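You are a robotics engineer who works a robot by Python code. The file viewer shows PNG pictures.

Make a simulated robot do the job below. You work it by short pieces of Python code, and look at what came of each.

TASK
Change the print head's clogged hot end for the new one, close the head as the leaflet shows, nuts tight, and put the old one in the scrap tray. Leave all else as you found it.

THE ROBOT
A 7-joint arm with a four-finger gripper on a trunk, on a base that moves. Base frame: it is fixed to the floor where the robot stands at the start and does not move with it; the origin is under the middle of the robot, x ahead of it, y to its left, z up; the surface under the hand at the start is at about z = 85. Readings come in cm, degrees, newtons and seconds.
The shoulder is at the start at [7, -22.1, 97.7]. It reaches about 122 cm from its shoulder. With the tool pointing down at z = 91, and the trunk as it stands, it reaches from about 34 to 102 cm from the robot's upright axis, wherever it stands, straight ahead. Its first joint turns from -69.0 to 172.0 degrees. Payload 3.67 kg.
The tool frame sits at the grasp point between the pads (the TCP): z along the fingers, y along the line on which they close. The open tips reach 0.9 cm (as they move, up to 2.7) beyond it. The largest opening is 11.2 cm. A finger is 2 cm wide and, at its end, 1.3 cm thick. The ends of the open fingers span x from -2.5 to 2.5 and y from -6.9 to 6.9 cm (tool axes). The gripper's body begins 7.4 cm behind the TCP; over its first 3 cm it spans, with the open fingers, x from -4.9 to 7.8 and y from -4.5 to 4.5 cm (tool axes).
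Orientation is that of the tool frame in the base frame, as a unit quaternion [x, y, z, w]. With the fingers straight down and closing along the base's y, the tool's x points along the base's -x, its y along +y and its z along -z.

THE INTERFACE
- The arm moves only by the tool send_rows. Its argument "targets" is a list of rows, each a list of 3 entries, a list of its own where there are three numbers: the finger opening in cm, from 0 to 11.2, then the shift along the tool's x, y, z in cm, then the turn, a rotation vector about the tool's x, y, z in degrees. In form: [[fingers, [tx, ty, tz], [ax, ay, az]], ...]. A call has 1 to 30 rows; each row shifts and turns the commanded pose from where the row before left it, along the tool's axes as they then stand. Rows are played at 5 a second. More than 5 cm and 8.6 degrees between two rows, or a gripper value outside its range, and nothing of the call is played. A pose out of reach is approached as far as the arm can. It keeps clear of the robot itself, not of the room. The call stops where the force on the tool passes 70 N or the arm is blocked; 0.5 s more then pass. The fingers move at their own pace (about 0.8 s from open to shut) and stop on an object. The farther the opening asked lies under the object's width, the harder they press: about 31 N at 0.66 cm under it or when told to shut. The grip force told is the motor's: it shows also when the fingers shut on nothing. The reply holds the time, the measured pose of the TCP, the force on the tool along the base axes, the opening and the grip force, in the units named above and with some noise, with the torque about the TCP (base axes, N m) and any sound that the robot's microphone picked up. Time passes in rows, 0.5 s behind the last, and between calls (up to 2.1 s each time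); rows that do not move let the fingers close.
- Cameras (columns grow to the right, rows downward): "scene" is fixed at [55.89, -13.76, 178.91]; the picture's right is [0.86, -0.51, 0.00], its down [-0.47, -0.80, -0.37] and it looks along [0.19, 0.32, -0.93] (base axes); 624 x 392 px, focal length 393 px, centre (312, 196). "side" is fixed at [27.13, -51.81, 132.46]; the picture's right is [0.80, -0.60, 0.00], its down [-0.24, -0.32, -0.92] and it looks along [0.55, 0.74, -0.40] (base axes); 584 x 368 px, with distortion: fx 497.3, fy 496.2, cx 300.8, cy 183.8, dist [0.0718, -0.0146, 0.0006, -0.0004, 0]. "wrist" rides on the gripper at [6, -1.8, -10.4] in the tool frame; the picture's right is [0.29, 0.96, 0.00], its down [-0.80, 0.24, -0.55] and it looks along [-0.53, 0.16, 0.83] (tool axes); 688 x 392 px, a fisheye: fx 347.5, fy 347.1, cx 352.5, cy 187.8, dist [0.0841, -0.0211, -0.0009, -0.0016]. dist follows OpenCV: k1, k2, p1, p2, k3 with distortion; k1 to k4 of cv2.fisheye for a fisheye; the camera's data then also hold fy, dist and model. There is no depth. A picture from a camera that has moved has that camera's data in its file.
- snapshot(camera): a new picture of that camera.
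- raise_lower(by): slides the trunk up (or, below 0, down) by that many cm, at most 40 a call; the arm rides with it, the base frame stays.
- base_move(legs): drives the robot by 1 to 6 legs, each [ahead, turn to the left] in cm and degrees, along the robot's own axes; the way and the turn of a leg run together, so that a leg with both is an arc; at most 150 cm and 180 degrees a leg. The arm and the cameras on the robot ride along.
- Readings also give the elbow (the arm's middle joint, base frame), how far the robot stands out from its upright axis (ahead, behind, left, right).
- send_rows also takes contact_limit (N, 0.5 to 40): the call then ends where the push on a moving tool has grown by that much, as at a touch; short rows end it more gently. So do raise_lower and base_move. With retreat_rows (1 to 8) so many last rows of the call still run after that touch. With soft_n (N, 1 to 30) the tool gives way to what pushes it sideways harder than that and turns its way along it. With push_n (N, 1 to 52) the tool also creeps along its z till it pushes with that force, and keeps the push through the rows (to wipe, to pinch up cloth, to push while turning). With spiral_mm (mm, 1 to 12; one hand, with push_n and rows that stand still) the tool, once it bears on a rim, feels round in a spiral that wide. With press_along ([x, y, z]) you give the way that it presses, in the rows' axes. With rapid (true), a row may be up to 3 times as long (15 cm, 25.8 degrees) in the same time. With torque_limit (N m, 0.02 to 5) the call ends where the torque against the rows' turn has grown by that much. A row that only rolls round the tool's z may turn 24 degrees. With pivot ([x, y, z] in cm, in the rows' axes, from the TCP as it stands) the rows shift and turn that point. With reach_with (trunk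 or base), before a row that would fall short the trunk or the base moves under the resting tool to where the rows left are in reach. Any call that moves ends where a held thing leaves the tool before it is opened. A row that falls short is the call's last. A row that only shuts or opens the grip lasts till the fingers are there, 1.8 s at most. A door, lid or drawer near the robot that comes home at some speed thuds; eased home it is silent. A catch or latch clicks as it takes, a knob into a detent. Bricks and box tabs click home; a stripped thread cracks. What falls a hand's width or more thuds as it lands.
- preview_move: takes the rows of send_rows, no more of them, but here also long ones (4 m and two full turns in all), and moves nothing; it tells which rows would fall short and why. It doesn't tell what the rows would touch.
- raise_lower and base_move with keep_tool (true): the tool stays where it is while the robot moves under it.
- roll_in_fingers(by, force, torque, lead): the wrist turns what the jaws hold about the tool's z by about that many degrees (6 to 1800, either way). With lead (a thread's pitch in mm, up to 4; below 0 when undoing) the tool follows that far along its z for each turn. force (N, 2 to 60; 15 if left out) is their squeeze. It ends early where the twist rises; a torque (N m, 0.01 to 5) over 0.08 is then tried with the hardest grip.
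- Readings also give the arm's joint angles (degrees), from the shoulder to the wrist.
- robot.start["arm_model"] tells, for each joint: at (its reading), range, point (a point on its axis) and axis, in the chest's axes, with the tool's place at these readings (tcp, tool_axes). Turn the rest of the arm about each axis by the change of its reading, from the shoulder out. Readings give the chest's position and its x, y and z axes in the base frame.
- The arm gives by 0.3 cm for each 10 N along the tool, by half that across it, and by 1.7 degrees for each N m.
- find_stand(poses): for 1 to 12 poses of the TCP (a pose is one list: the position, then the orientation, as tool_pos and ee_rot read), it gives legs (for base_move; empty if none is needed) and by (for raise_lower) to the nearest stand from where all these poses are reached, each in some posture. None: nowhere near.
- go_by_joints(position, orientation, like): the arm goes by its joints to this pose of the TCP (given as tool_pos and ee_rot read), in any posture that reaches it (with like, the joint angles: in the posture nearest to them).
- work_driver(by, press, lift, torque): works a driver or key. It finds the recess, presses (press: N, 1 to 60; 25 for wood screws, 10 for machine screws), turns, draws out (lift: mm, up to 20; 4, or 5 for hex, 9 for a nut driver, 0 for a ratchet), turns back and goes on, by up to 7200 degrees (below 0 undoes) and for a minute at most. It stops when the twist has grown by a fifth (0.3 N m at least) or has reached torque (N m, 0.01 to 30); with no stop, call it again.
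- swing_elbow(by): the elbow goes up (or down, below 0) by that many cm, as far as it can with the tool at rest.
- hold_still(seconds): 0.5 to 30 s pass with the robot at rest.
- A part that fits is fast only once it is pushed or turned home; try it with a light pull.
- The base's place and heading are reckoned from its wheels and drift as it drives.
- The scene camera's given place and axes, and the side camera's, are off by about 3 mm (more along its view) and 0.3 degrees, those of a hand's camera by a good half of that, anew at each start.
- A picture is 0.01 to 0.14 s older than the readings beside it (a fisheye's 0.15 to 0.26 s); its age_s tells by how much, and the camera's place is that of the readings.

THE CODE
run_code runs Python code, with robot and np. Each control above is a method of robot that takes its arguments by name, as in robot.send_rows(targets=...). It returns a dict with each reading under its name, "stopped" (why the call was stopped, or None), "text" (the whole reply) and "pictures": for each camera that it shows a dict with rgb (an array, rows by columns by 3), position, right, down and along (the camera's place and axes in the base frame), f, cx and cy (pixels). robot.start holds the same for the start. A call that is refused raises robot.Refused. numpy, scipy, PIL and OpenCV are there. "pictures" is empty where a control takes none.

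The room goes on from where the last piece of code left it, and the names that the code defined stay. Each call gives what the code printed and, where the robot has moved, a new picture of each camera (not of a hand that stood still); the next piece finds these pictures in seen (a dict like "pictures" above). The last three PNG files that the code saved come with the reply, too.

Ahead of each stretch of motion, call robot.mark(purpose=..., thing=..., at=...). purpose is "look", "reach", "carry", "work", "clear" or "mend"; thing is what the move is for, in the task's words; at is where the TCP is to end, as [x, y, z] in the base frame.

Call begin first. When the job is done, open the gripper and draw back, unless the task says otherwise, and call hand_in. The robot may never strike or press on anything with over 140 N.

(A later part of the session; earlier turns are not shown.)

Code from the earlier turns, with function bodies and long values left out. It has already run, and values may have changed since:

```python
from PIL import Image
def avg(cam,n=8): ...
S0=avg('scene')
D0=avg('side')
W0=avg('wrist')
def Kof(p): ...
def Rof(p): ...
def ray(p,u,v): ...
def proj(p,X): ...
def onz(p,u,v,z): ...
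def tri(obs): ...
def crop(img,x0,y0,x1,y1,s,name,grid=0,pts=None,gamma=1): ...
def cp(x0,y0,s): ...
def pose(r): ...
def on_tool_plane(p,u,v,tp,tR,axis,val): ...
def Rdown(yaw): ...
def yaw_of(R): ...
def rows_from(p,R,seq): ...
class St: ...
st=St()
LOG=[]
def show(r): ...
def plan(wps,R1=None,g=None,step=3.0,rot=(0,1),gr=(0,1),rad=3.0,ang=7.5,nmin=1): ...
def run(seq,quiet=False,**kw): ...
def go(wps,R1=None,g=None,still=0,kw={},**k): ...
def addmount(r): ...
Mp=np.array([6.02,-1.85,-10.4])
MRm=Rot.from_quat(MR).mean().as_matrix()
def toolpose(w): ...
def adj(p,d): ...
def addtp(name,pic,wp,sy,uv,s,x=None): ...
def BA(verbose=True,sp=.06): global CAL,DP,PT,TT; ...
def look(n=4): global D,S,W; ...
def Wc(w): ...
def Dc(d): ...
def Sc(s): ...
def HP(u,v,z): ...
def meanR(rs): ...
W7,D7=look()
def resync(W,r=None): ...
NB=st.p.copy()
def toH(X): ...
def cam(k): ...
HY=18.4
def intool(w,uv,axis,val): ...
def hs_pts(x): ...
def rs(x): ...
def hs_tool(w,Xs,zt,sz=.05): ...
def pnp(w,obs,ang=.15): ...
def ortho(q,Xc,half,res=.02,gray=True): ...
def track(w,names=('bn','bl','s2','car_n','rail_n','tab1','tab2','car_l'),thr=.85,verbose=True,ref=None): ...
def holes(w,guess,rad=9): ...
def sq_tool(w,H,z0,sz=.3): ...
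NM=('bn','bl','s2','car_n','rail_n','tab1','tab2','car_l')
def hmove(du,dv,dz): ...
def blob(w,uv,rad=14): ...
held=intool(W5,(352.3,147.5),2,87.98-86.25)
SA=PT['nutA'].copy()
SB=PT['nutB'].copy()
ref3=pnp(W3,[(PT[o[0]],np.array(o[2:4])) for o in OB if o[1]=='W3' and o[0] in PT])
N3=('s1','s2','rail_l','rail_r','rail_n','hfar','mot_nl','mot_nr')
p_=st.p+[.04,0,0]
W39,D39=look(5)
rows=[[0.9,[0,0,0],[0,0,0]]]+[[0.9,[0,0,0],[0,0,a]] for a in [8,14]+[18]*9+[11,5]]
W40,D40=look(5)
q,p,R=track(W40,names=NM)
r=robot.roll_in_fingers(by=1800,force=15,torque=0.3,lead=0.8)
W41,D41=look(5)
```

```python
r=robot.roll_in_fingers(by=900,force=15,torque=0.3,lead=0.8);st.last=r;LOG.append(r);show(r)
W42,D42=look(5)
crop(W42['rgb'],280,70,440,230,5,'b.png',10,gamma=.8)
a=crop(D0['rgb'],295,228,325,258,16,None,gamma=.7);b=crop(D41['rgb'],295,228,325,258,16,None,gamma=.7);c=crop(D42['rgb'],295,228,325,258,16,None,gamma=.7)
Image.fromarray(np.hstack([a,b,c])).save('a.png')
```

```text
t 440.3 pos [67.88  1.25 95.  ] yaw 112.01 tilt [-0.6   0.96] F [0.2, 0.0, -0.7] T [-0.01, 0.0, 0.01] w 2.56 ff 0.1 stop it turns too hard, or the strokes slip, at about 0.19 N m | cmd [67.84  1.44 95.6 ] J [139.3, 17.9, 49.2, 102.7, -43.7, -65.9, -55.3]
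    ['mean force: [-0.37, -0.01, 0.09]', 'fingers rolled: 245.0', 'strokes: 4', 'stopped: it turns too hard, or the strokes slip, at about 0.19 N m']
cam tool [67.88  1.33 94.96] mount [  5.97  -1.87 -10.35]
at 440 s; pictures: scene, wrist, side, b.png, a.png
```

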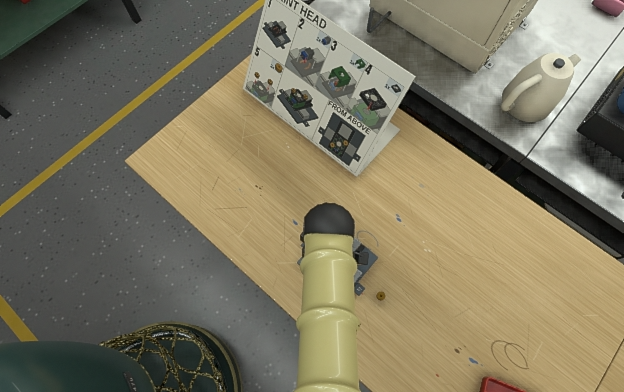

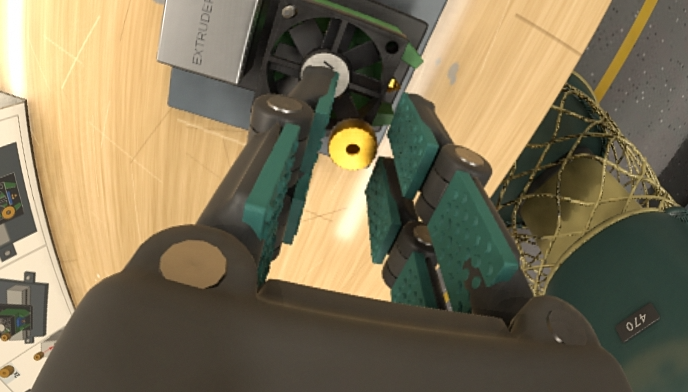

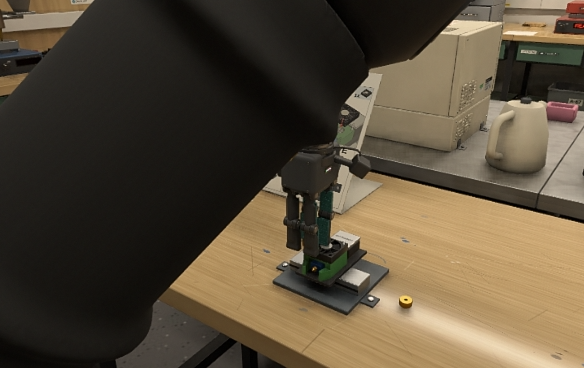

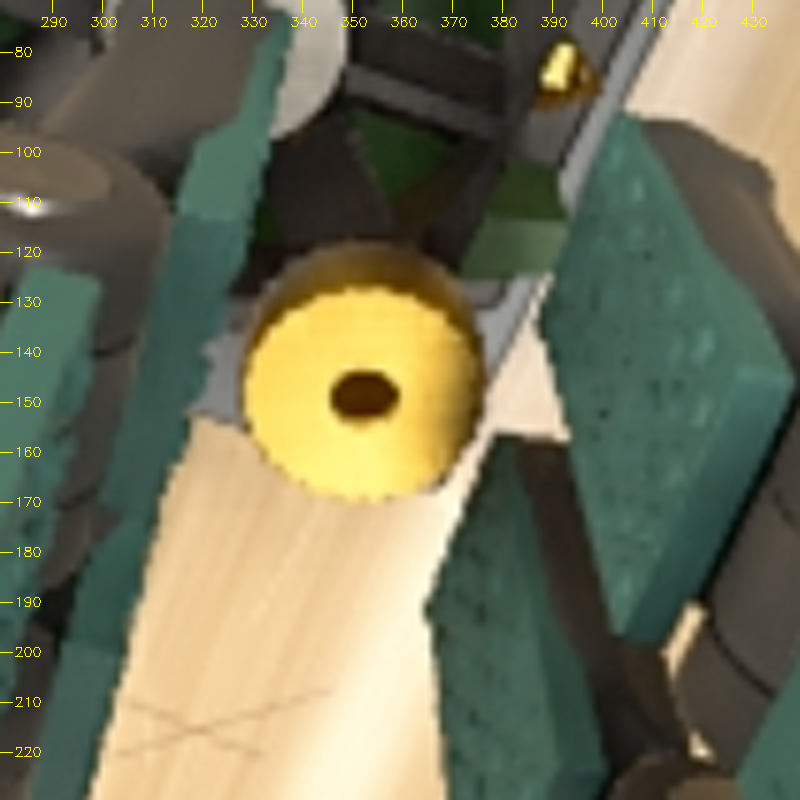

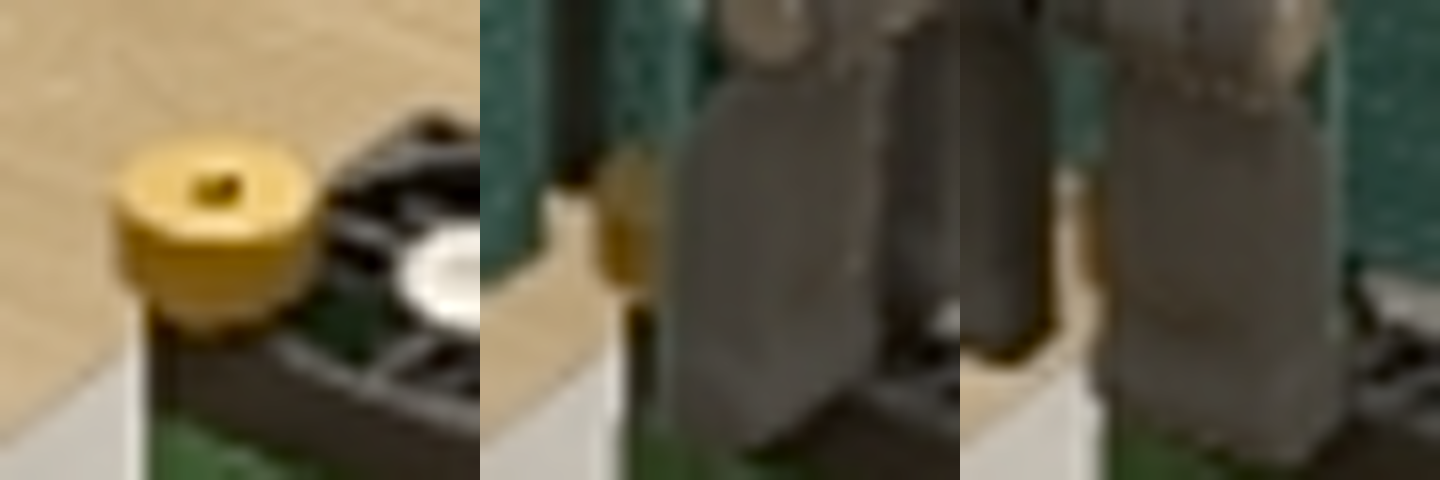

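```python
resync(W42);st.g=2.6
robot.mark(purpose='reach',thing='far thumb nut',at=list(NB))
r=go([st.p+[0,0,3.4],[NB[0],NB[1],97.6],[NB[0],NB[1],89.7]],Rdown(HY+90),g=3.0,gr=(0,.3),rot=(.15,.9),rad=[1.7,5],step=2.8,still=1)
W43,D43=look(6)
crop(W43['rgb'],280,70,440,230,6,'a.png',10,gamma=.8)
a=crop(D0['rgb'],295,228,335,268,16,None,gamma=.7);b=crop(D43['rgb'],295,228,335,268,16,None,gamma=.7)
Image.fromarray(np.hstack([a,b])).save('b.png')
```

```text
t 443.3 pos [ 76.33 -11.61  89.77] yaw 108.55 tilt [ 0. -0.] F [-0.2, -0.4, 0.0] T [-0.02, -0.03, -0.02] w 2.97 ff 0.0 stop None | cmd [ 76.33 -11.64  89.7 ] J [134.6, 24.9, 42.0, 97.3, -49.8, -65.8, -62.6]
    ["joints allow a turn about the tool's z of: [220.0, -120.0]"]
cam tool [ 76.32 -11.71  89.77] mount [  6.12  -1.79 -10.4 ]
at 443 s; pictures: scene, wrist, side, a.png, b.png
```

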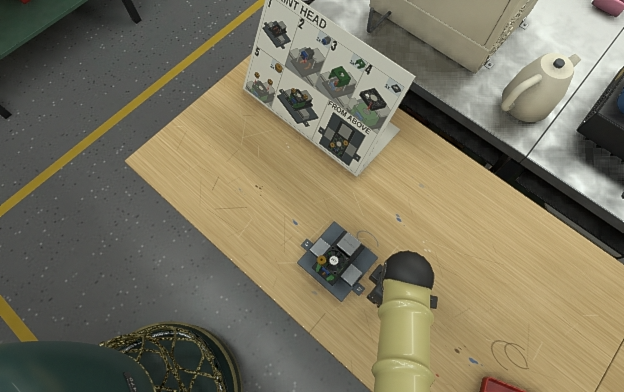

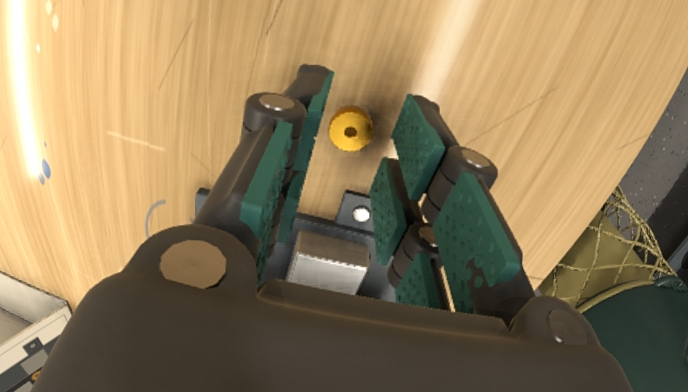

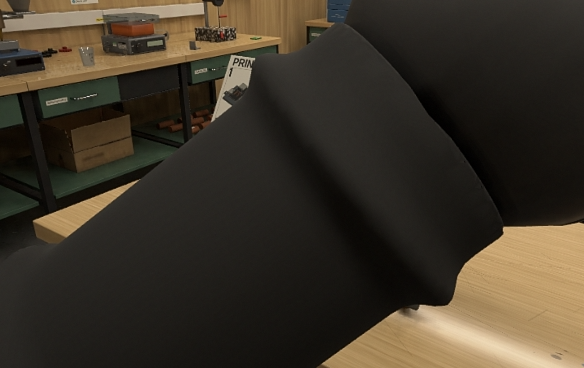

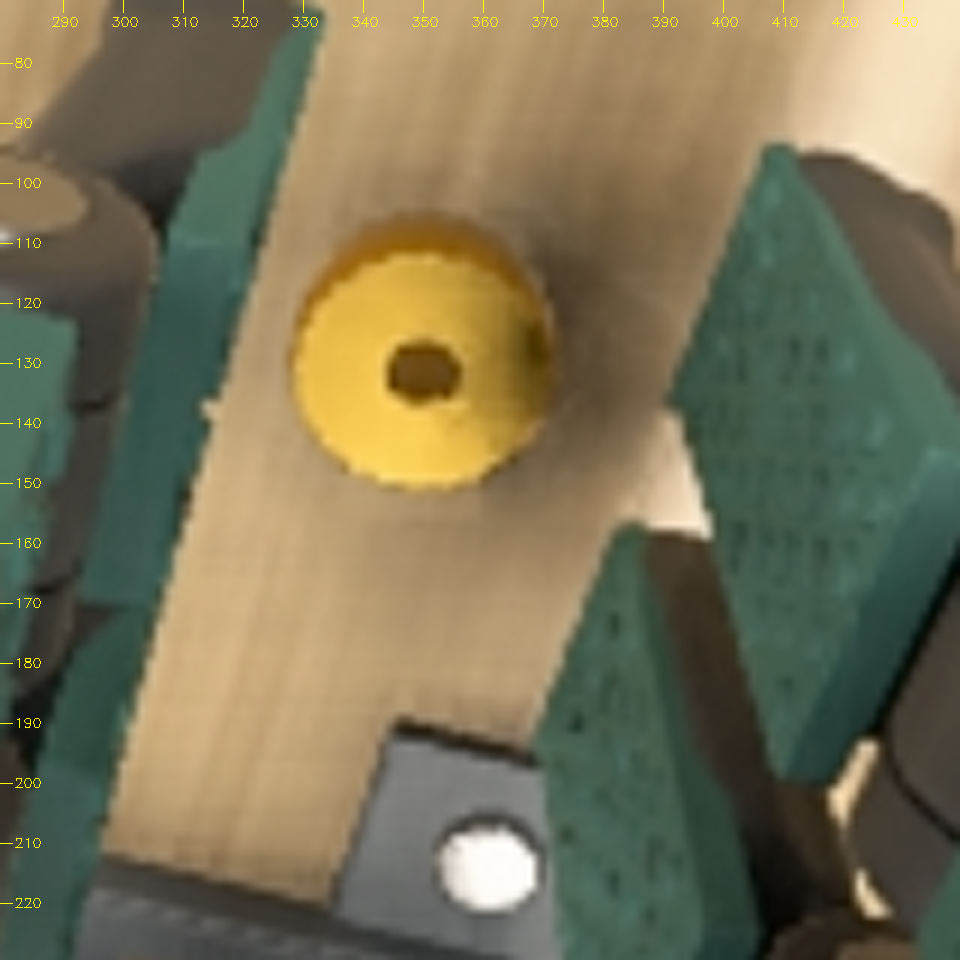

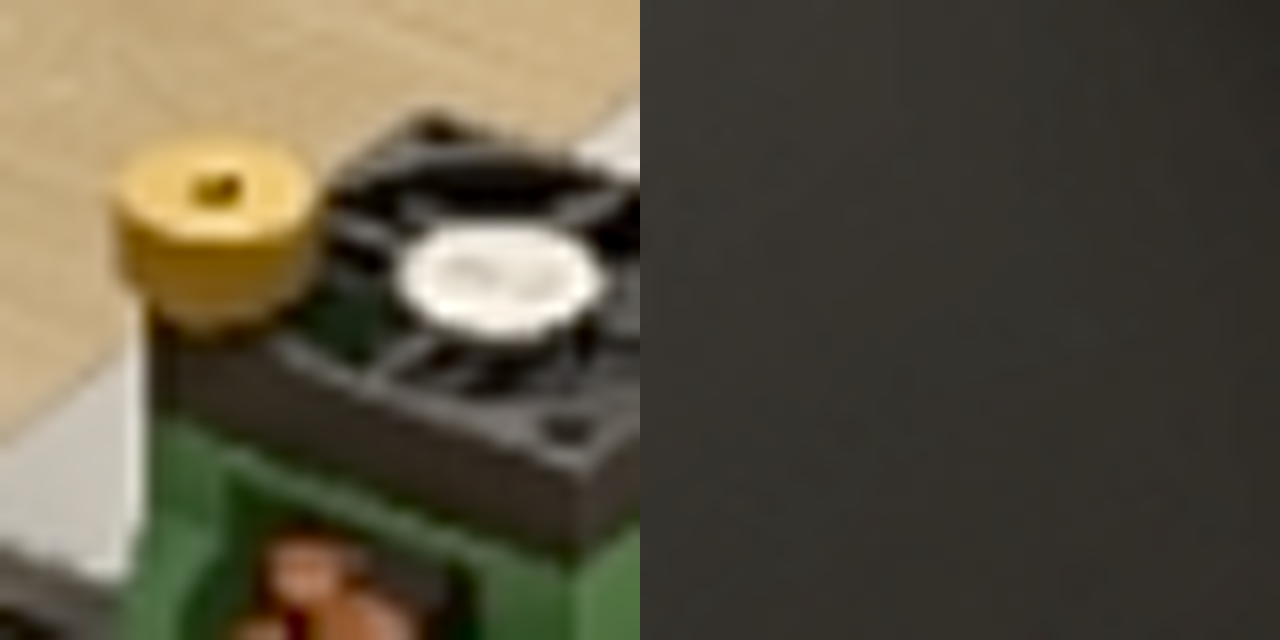

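```python
o=intool(W43,cp(280,70,6)(424,373),2,89.73-86.25);print(o)
d=st.R@np.array([o[0]-held[0],o[1]-held[1],0]);G=np.array([NB[0]+d[0],NB[1]+d[1],87.95])
r=go([G],step=.6,kw=dict(contact_limit=4))
if not r['stopped']: r=run([(st.p,st.R,0.9)]*2)
robot.mark(purpose='carry',thing='far thumb nut',at=[SB[0],SB[1],95.4])
r=go([G+[0,0,9.9],[SB[0],SB[1],97.8],[SB[0],SB[1],96.2]],Rdown(HY+180),rot=(.1,.9),rad=[5,1.5],step=2.8,still=2)
W44,D44=look(5)
q=Wc(W44);nn=['s1','rail_l','hfar','bl','br','bf','bn','mot_far','mot_r','car_r','nutA','tab2','car_l']
crop(W44['rgb'],160,0,500,230,4,'a.png',10,gamma=.8,pts=proj(q,[PT[n] for n in nn]))
print(dict(zip(nn,proj(q,[PT[n] for n in nn]).round(1).tolist())))
crop(W7['rgb'],160,0,500,230,4,'b.png',10,gamma=.8,pts=proj(Wc(W7),[PT[n] for n in nn]))
```

```text
[-0.14455111 -0.05323118  3.48      ]
t 444.5 pos [ 76.41 -11.46  87.98] yaw 108.55 tilt [ 0. -0.] F [0.4, -0.3, 0.1] T [0.02, -0.02, 0.04] w 2.97 ff 0.1 stop None | cmd [ 76.34 -11.5   87.95] J [133.6, 24.5, 41.4, 97.7, -50.4, -64.2, -62.2]
    ["joints allow a turn about the tool's z of: [220.0, -120.0]"]
t 445.3 pos [ 76.44 -11.48  87.93] yaw 108.55 tilt [ 0. -0.] F [-0.4, 0.0, 0.4] T [-0.01, -0.01, 0.05] w 1.61 ff 20.0 stop None | cmd [ 76.34 -11.5   87.95] J [133.6, 24.5, 41.4, 97.7, -50.4, -64.2, -62.2]
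    ['mean force: [-0.15, -0.24, -0.11]', "joints allow a turn about the tool's z of: [220.0, -120.0]"]
t 450.0 pos [73.01 -1.14 96.3 ] yaw -161.47 tilt [-0.09 -0.13] F [-0.3, -0.1, -0.5] T [0.01, -0.02, 0.0] w 1.61 ff 20.3 stop None | cmd [72.89 -1.18 96.2 ] J [128.1, 24.1, 62.0, 96.0, -56.1, -78.4, -138.9]
    ['mean force: [0.25, 0.16, -0.1]', "joints allow a turn about the tool's z of: [270.0, -40.0]"]
cam tool [72.92 -1.39 96.28] mount [  5.88  -1.6  -10.38]
{'s1': [189.4, 70.9], 'rail_l': [201.8, 100.1], 'hfar': [262.0, 99.1], 'bl': [200.2, 139.4], 'br': [464.2, 1.0], 'bf': [231.5, -67.7], 'bn': [386.8, 187.0], 'mot_far': [295.4, -27.0], 'mot_r': [386.8, 3.0], 'car_r': [403.5, -10.4], 'nutA': [242.8, 186.0], 'tab2': [176.9, 84.2], 'car_l': [243.4, 151.4]}
at 450 s; pictures: scene, wrist, side, a.png, b.png
```

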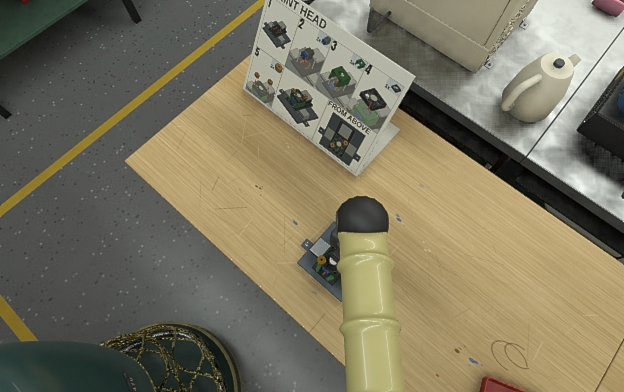

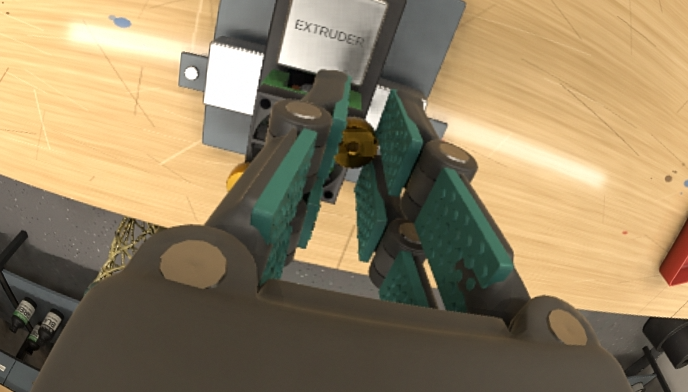

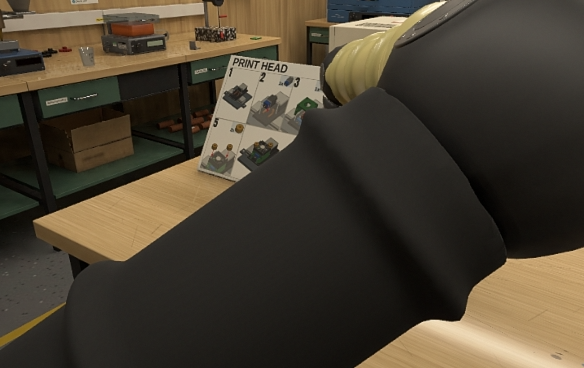

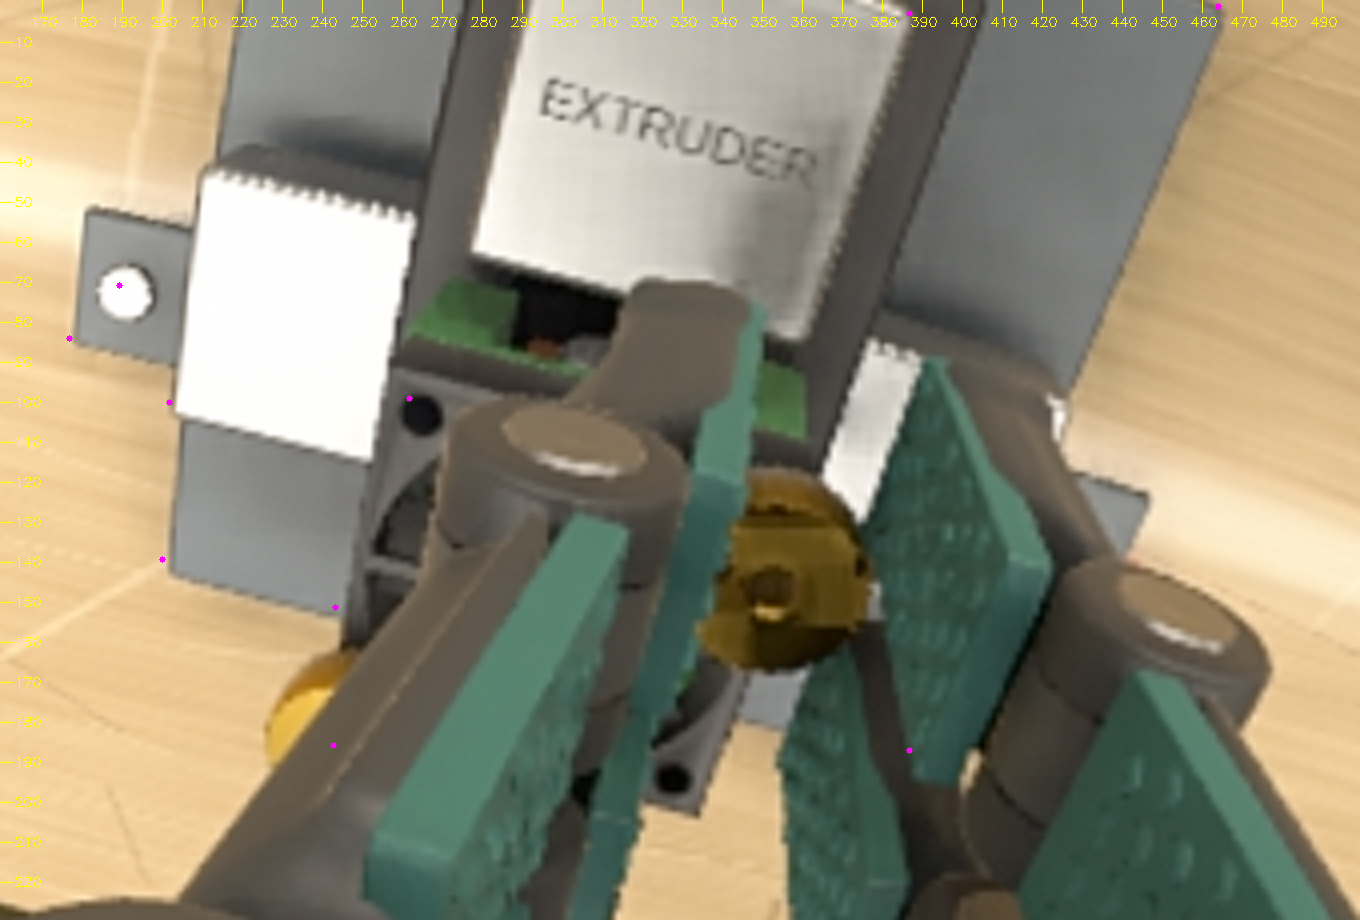

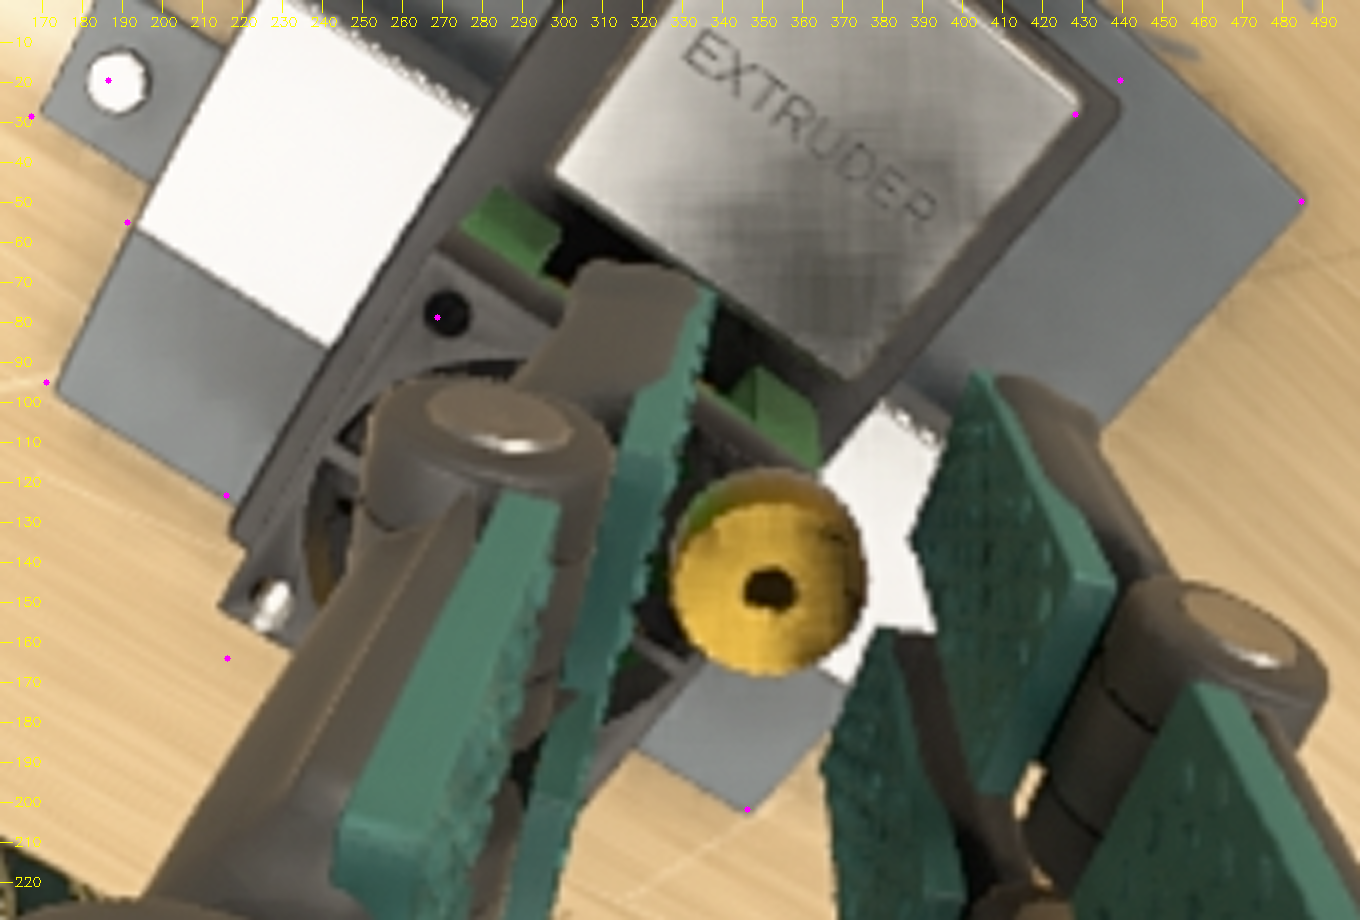

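```python
c44=cp(160,0,4)
o44=[(PT[k],np.array(c44(*X))) for k,X in {'s1':(126,292),'rail_l':(174,412),'bl':(169,572),'tab2':(75,345),'hfar':(421,414),'hnear':(672,778)}.items()]
q44,p44,R44,e=pnp(W44,o44);print('now',(p44+R44@[0,0,3]-SB).round(2),e)
o7=[(PT[k],np.array(c44(*X))) for k,X in {'s1':(119,83),'rail_l':(137,229),'bl':(56,391),'tab2':(40,113),'hfar':(447,314),'bn':(745,814),'br':(1305,203)}.items()]
q7,p7,R7,e=pnp(W7,o7);print('W7',(p7-SB).round(2),e,'nut',(onz(q7,*c44(768,590),93.67)-SB).round(2))
PT['mA']=onz(q7,*c44(552,172),90.75);PT['mB']=onz(q7,*c44(845,382),90.75);PT['rB']=onz(q7,*c44(327,347),87.6)
print(toH(PT['mA']),toH(PT['mB']))
N7=('s1','rail_l','bl','tab2','mA','mB')
q,p,R=track(W44,names=N7,ref=q7,thr=.8);print('tracked',(p+R@[0,0,3]-SB).round(2))
```

```text
now [ 0.08 -0.04 -0.16] 2.2423740018983267
W7 [-0.04 -0.07  1.9 ] 3.4982028977700566 nut [-0.01 -0.01  0.25]
[ 3.49526533  1.95359109 90.75      ] [ 3.47002025 -2.01545794 90.75      ]
tool(H) [ 2.09 -2.11 96.3 ] yaw -161.65 tilt [-0.21 -0.02] maxres 0.6 [('s1', 0.98), ('rail_l', 0.92), ('bl', 0.99), ('tab2', 0.97), ('mA', 0.99)]
tracked [ 0.11 -0.08 -0.12]
at 450 s; pictures: none, as the robot has not moved
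```

```python
p_=st.p+[-.08,.05,0]
r=go([p_+[0,0,-.2],p_+[0,0,-1.3]],step=.12,rad=.05,kw=dict(contact_limit=4))
W45,D45=look(5);q,p,R=track(W45,names=N7,ref=q7,thr=.8);print((p+R@[0,0,3]-SB).round(2),p)
crop(W45['rgb'],280,70,440,230,5,'b.png',10,gamma=.8)
```

```text
t 452.9 pos [73.1  -1.17 95.54] yaw -161.47 tilt [ 0.04 -0.23] F [-0.2, 0.0, 0.9] T [0.0, -0.06, -0.04] w 1.61 ff 20.0 stop stopped in row 12: the force on the tool changed by as much as was asked; the commanded pose now lies on the row's line, as far along as the tool got | cmd [73.1  -1.17 95.54] J [127.9, 24.1, 61.5, 96.6, -56.5, -77.5, -138.5]
    ["joints allow a turn about the tool's z of: [270.0, -40.0]", "stopped in row 12: the force on the tool changed by as much as was asked; the commanded pose now lies on the row's line, as far along as the tool got"]
cam tool [72.72 -1.31 95.34] mount [  5.65  -1.79 -10.19]
tool(H) [ 1.78 -1.87 94.92] yaw -161.74 tilt [-0.36 -0.01] maxres 3.8 [('s1', 0.98), ('rail_l', 0.94), ('bl', 0.98), ('tab2', 0.98), ('mA', 0.99), ('mB', 0.86)]
[-0.27  0.05 -1.5 ] [72.64129051 -1.13301645 94.9159529 ]
at 453 s; pictures: scene, wrist, side, b.png
```

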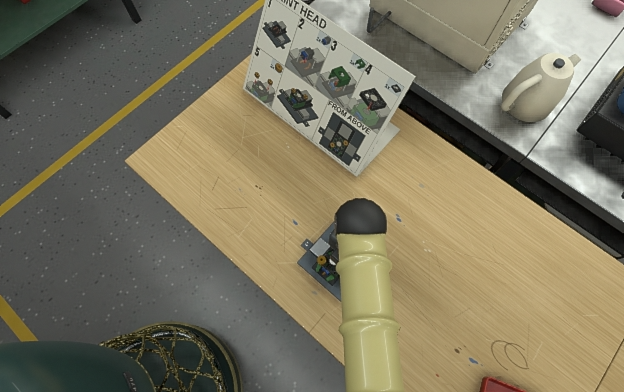

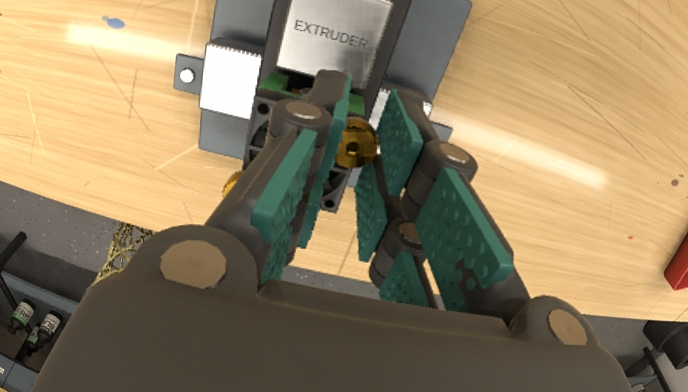

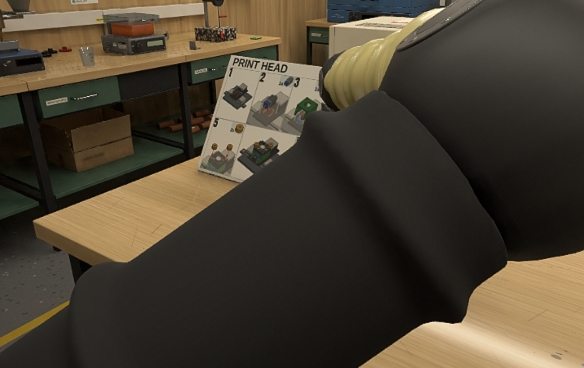

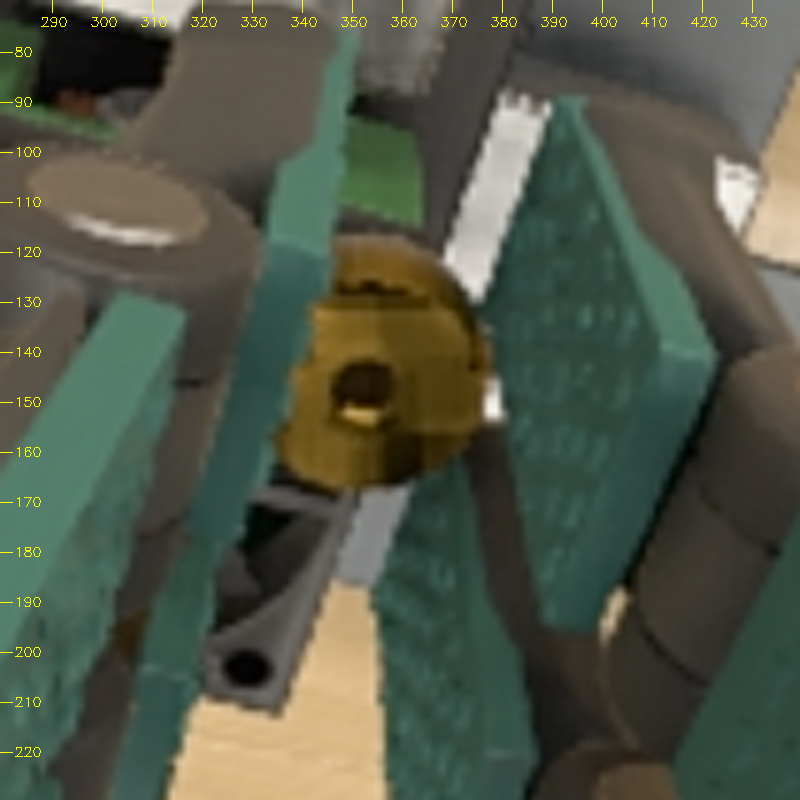

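```python
N7=('s1','rail_l','bl','tab2','mA')
q,p,R=track(W45,names=N7,ref=q7,thr=.8);off=p+R@[0,0,3]-SB;print(off.round(2),p)
if np.hypot(*off[:2])<.12 and p[2]<95.58:
    robot.mark(purpose='work',thing='far thumb nut',at=[SB[0],SB[1],95.1])
    rows=[[0.9,[0,0,0],[0,0,0]]]+[[0.9,[0,0,0],[0,0,a]] for a in [8,14]+[18]*9+[11,5]]
    r=robot.send_rows(targets=rows,push_n=4,torque_limit=0.15);st.last=r;LOG.append(r);show(r)
    W46,D46=look(5)
    crop(W46['rgb'],280,70,440,230,5,'b.png',10,gamma=.8)
    crop(D46['rgb'],280,200,380,300,8,'c.png',10,gamma=.7)
```

```text
tool(H) [ 1.97 -2.   95.38] yaw -161.64 tilt [-0.17 -0.08] maxres 0.5 [('s1', 0.98), ('rail_l', 0.94), ('bl', 0.98), ('tab2', 0.98), ('mA', 0.99)]
[-0.04 -0.02 -1.05] [72.85640954 -1.19968038 95.37511392]
t 456.4 pos [73.11 -1.18 95.49] yaw -1.83 tilt [0.   0.11] F [2.9, -0.1, 2.4] T [0.11, -0.09, 0.02] w 1.61 ff 20.0 stop None | cmd [73.1  -1.17 95.54] J [151.7, -3.6, 20.2, 96.7, -7.6, -55.7, 25.6]
    ["joints allow a turn about the tool's z of: [50.0, -240.0]"]
cam tool [72.97 -1.22 95.35] mount [  6.16  -1.85 -10.26]
at 456 s; pictures: scene, wrist, side, b.png, c.png
```

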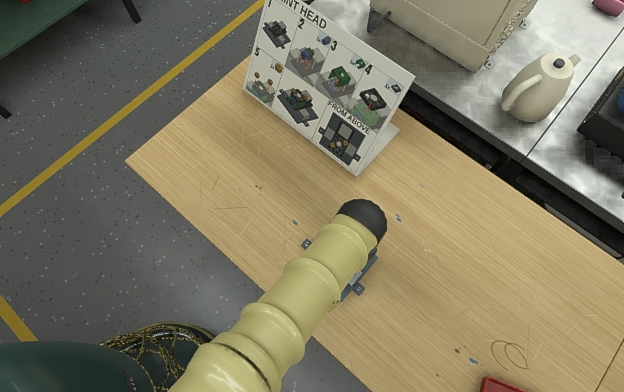

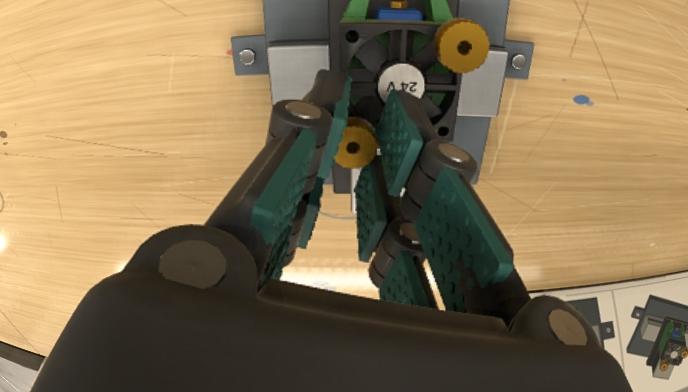

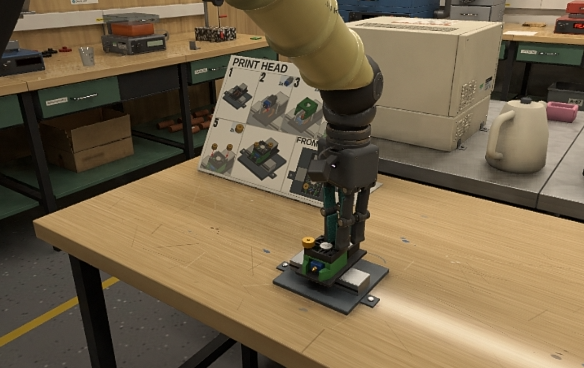

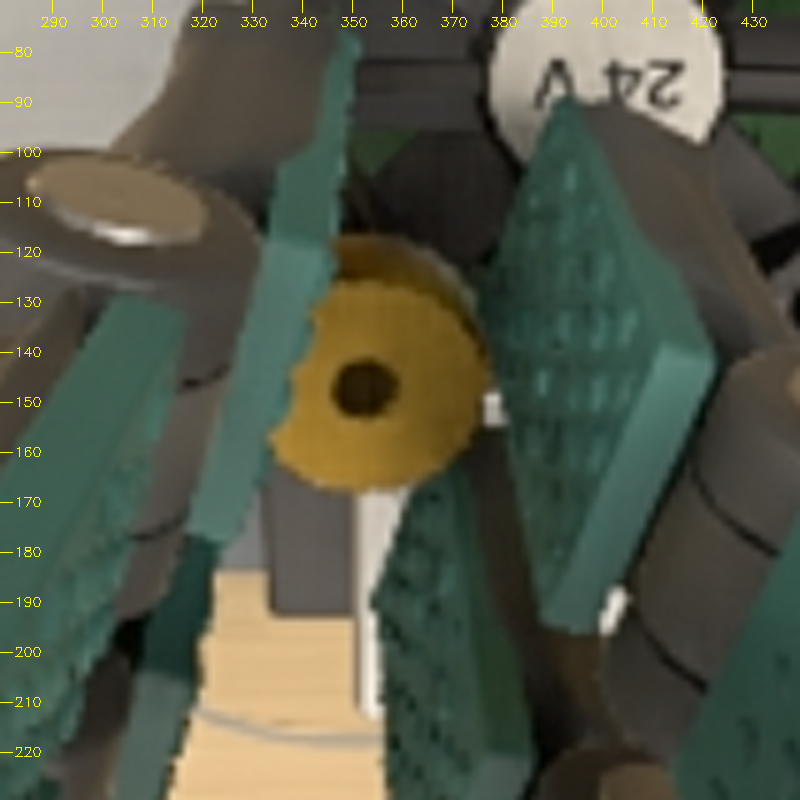

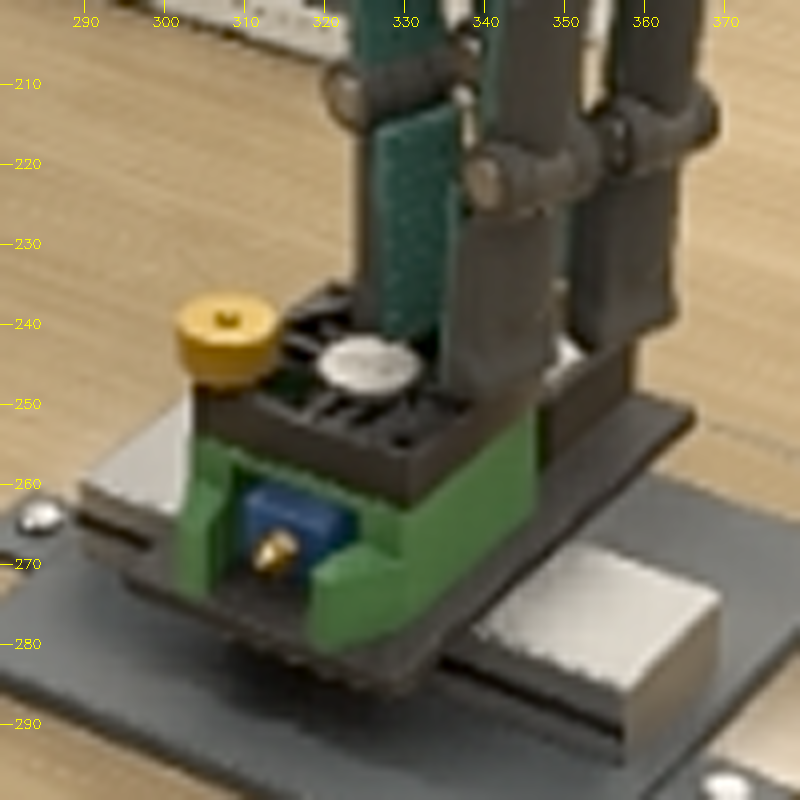

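```python
for i in range(2):
    r=robot.roll_in_fingers(by=1800 if i==0 else 900,force=15,torque=0.3,lead=0.8);st.last=r;LOG.append(r);show(r)
    if r['stopped']: break
W47,D47=look(5)
crop(W47['rgb'],280,70,440,230,5,'b.png',10,gamma=.8)
crop(D47['rgb'],280,200,380,300,8,'c.png',10,gamma=.7)
```

```text
t 524.4 pos [72.91 -1.12 94.98] yaw -32.99 tilt [-0.13  0.76] F [0.1, -0.6, 0.7] T [0.02, 0.0, 0.02] w 2.64 ff 0.0 stop None | cmd [73.1  -1.17 95.54] J [152.4, -6.1, 17.5, 96.9, -2.5, -54.9, 52.7]
    ['mean force: [-0.49, 0.3, -0.31]', 'fingers rolled: 1110.0', 'strokes: 7']
t 558.4 pos [73.02 -1.3  94.96] yaw 86.03 tilt [0.1 0.4] F [-0.1, -0.8, 0.1] T [-0.01, 0.01, 0.0] w 2.53 ff 0.0 stop it turns too hard, or the strokes slip, at about 0.19 N m | cmd [73.1  -1.17 95.54] J [133.7, 20.9, 52.9, 97.1, -49.8, -70.9, -30.3]
    ['mean force: [-0.21, 0.36, 0.06]', 'fingers rolled: 229.0', 'strokes: 4', 'stopped: it turns too hard, or the strokes slip, at about 0.19 N m']
cam tool [72.88 -1.24 94.98] mount [  6.    -1.65 -10.41]
at 558 s; pictures: scene, wrist, side, b.png, c.png
```

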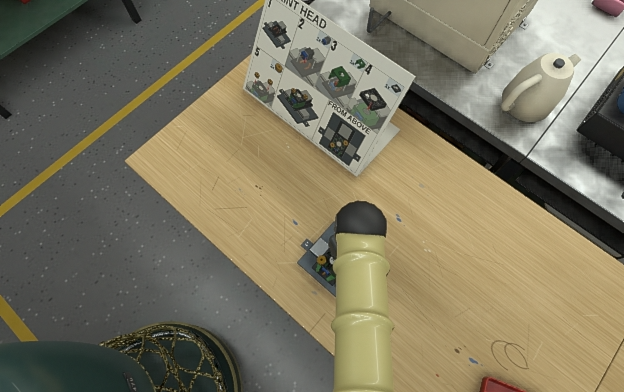

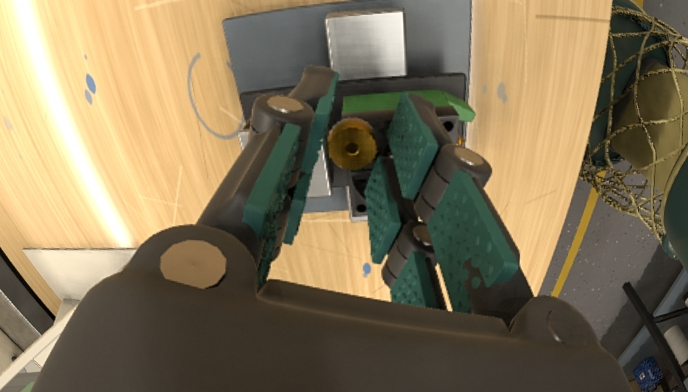

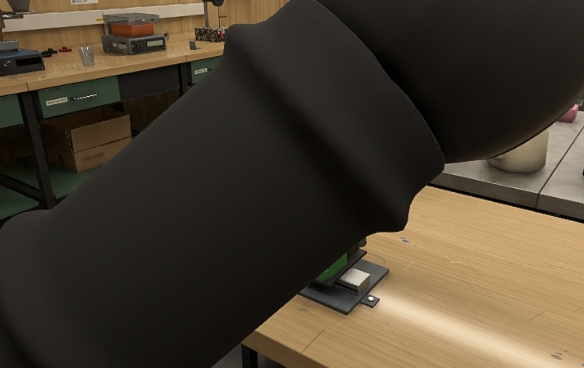

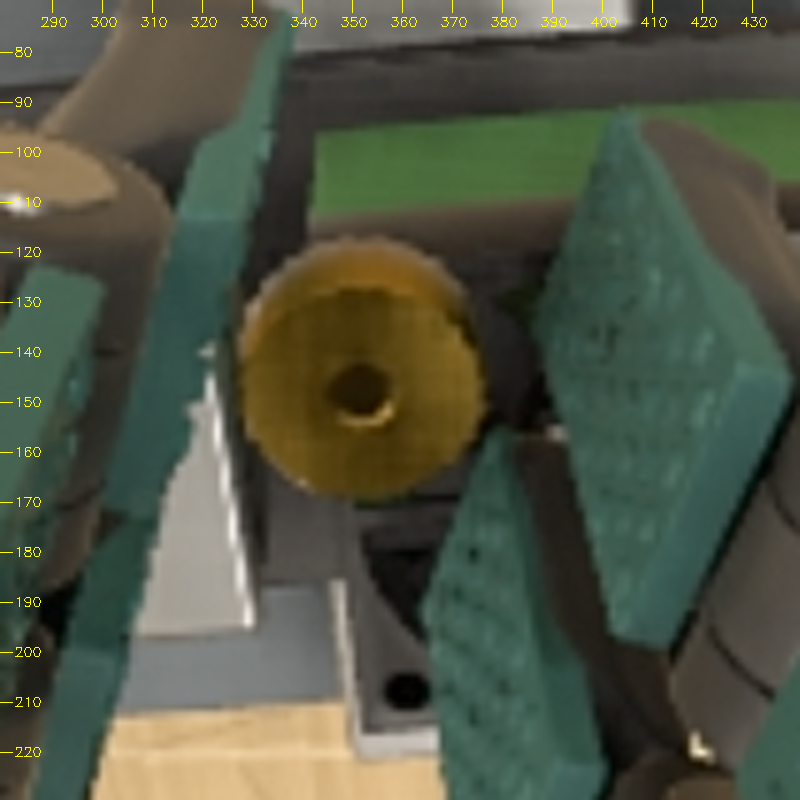

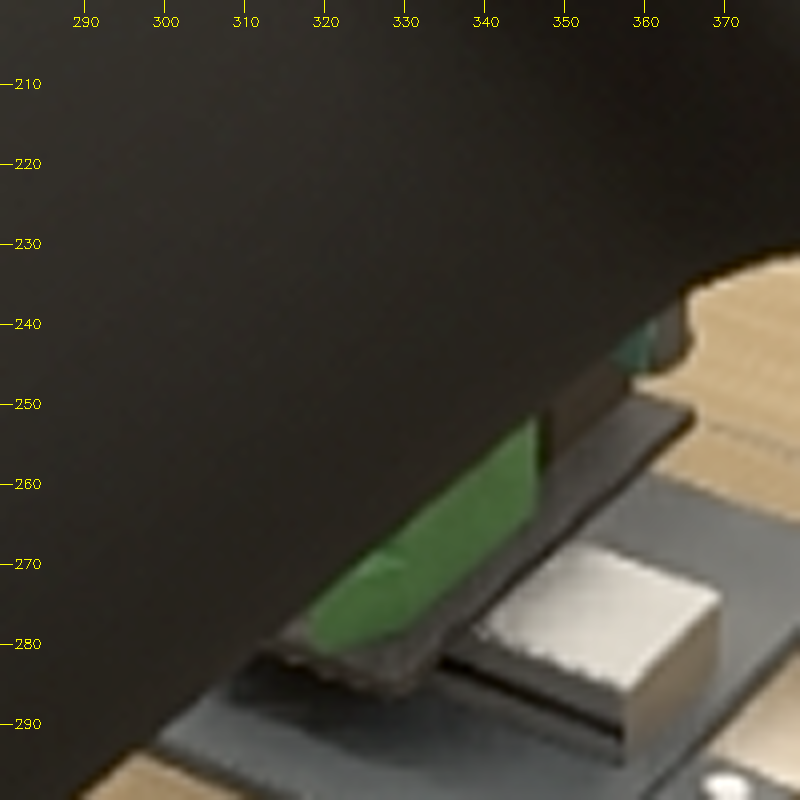

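```python
resync(W47);st.g=2.6
def camat(p,R):
    q=dict(W0);q['position']=p+R@Mp;q['right'],q['down'],q['along']=(R@MRm).T;return q
for p,y in [([62,-14,110],0),([64,-20,112],0),([62,-20,112],-15),([60,-18,114],-20),([66,-24,112],10),([66,-26,114],0)]:
    print(p,y,proj(camat(np.array(p,float),Rdown(y)),[[86.5,-46.1,86.5],[70.3,0,92]]).round(0).tolist())
```

```text
[62, -14, 110] 0 [[76.0, 175.0], [462.0, 183.0]]
[64, -20, 112] 0 [[118.0, 166.0], [513.0, 171.0]]
[62, -20, 112] -15 [[166.0, 223.0], [539.0, 148.0]]
[60, -18, 114] -20 [[182.0, 237.0], [521.0, 142.0]]
[66, -24, 112] 10 [[120.0, 126.0], [524.0, 193.0]]
[66, -26, 114] 0 [[163.0, 156.0], [555.0, 162.0]]
at 558 s; pictures: none, as the robot has not moved
```

```python
END=np.array([67,-25,113.])
robot.mark(purpose='clear',thing='print head',at=list(END))
r=go([st.p+[0,0,7],END],Rdown(5),g=6.0,gr=(.12,.7),rot=(.15,.95),rad=[4],step=3.2,still=1)
W48,D48=look(8);S48=avg('scene',8)
a=crop(D0['rgb'],292,225,368,292,9,None,gamma=.7);b=crop(D48['rgb'],292,225,368,292,9,None,gamma=.7)
Image.fromarray(np.hstack([a,b])).save('a.png')
crop(W48['rgb'],80,90,240,220,6,'b.png')
a=crop(S48['rgb'],290,212,390,312,7,None,gamma=.7);b=crop(S0['rgb'],305,100,385,180,9,None)[:700,:700]
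Image.fromarray(np.hstack([a,b])).save('c.png')
```

```text
t 562.4 pos [ 66.94 -24.96 112.98] yaw 5.27 tilt [-0.12  0.11] F [-0.3, 0.9, -0.3] T [-0.01, 0.01, 0.02] w 6.03 ff 0.1 stop None | cmd [ 67. -25. 113.] J [160.4, 32.0, 31.6, 98.5, -37.3, -81.9, 26.3]
    ["joints allow a turn about the tool's z of: [190.0, -220.0]"]
cam tool [ 67.02 -25.08 112.92] mount [  5.98  -1.94 -10.33]
at 562 s; pictures: scene, wrist, side, a.png, b.png, c.png
```

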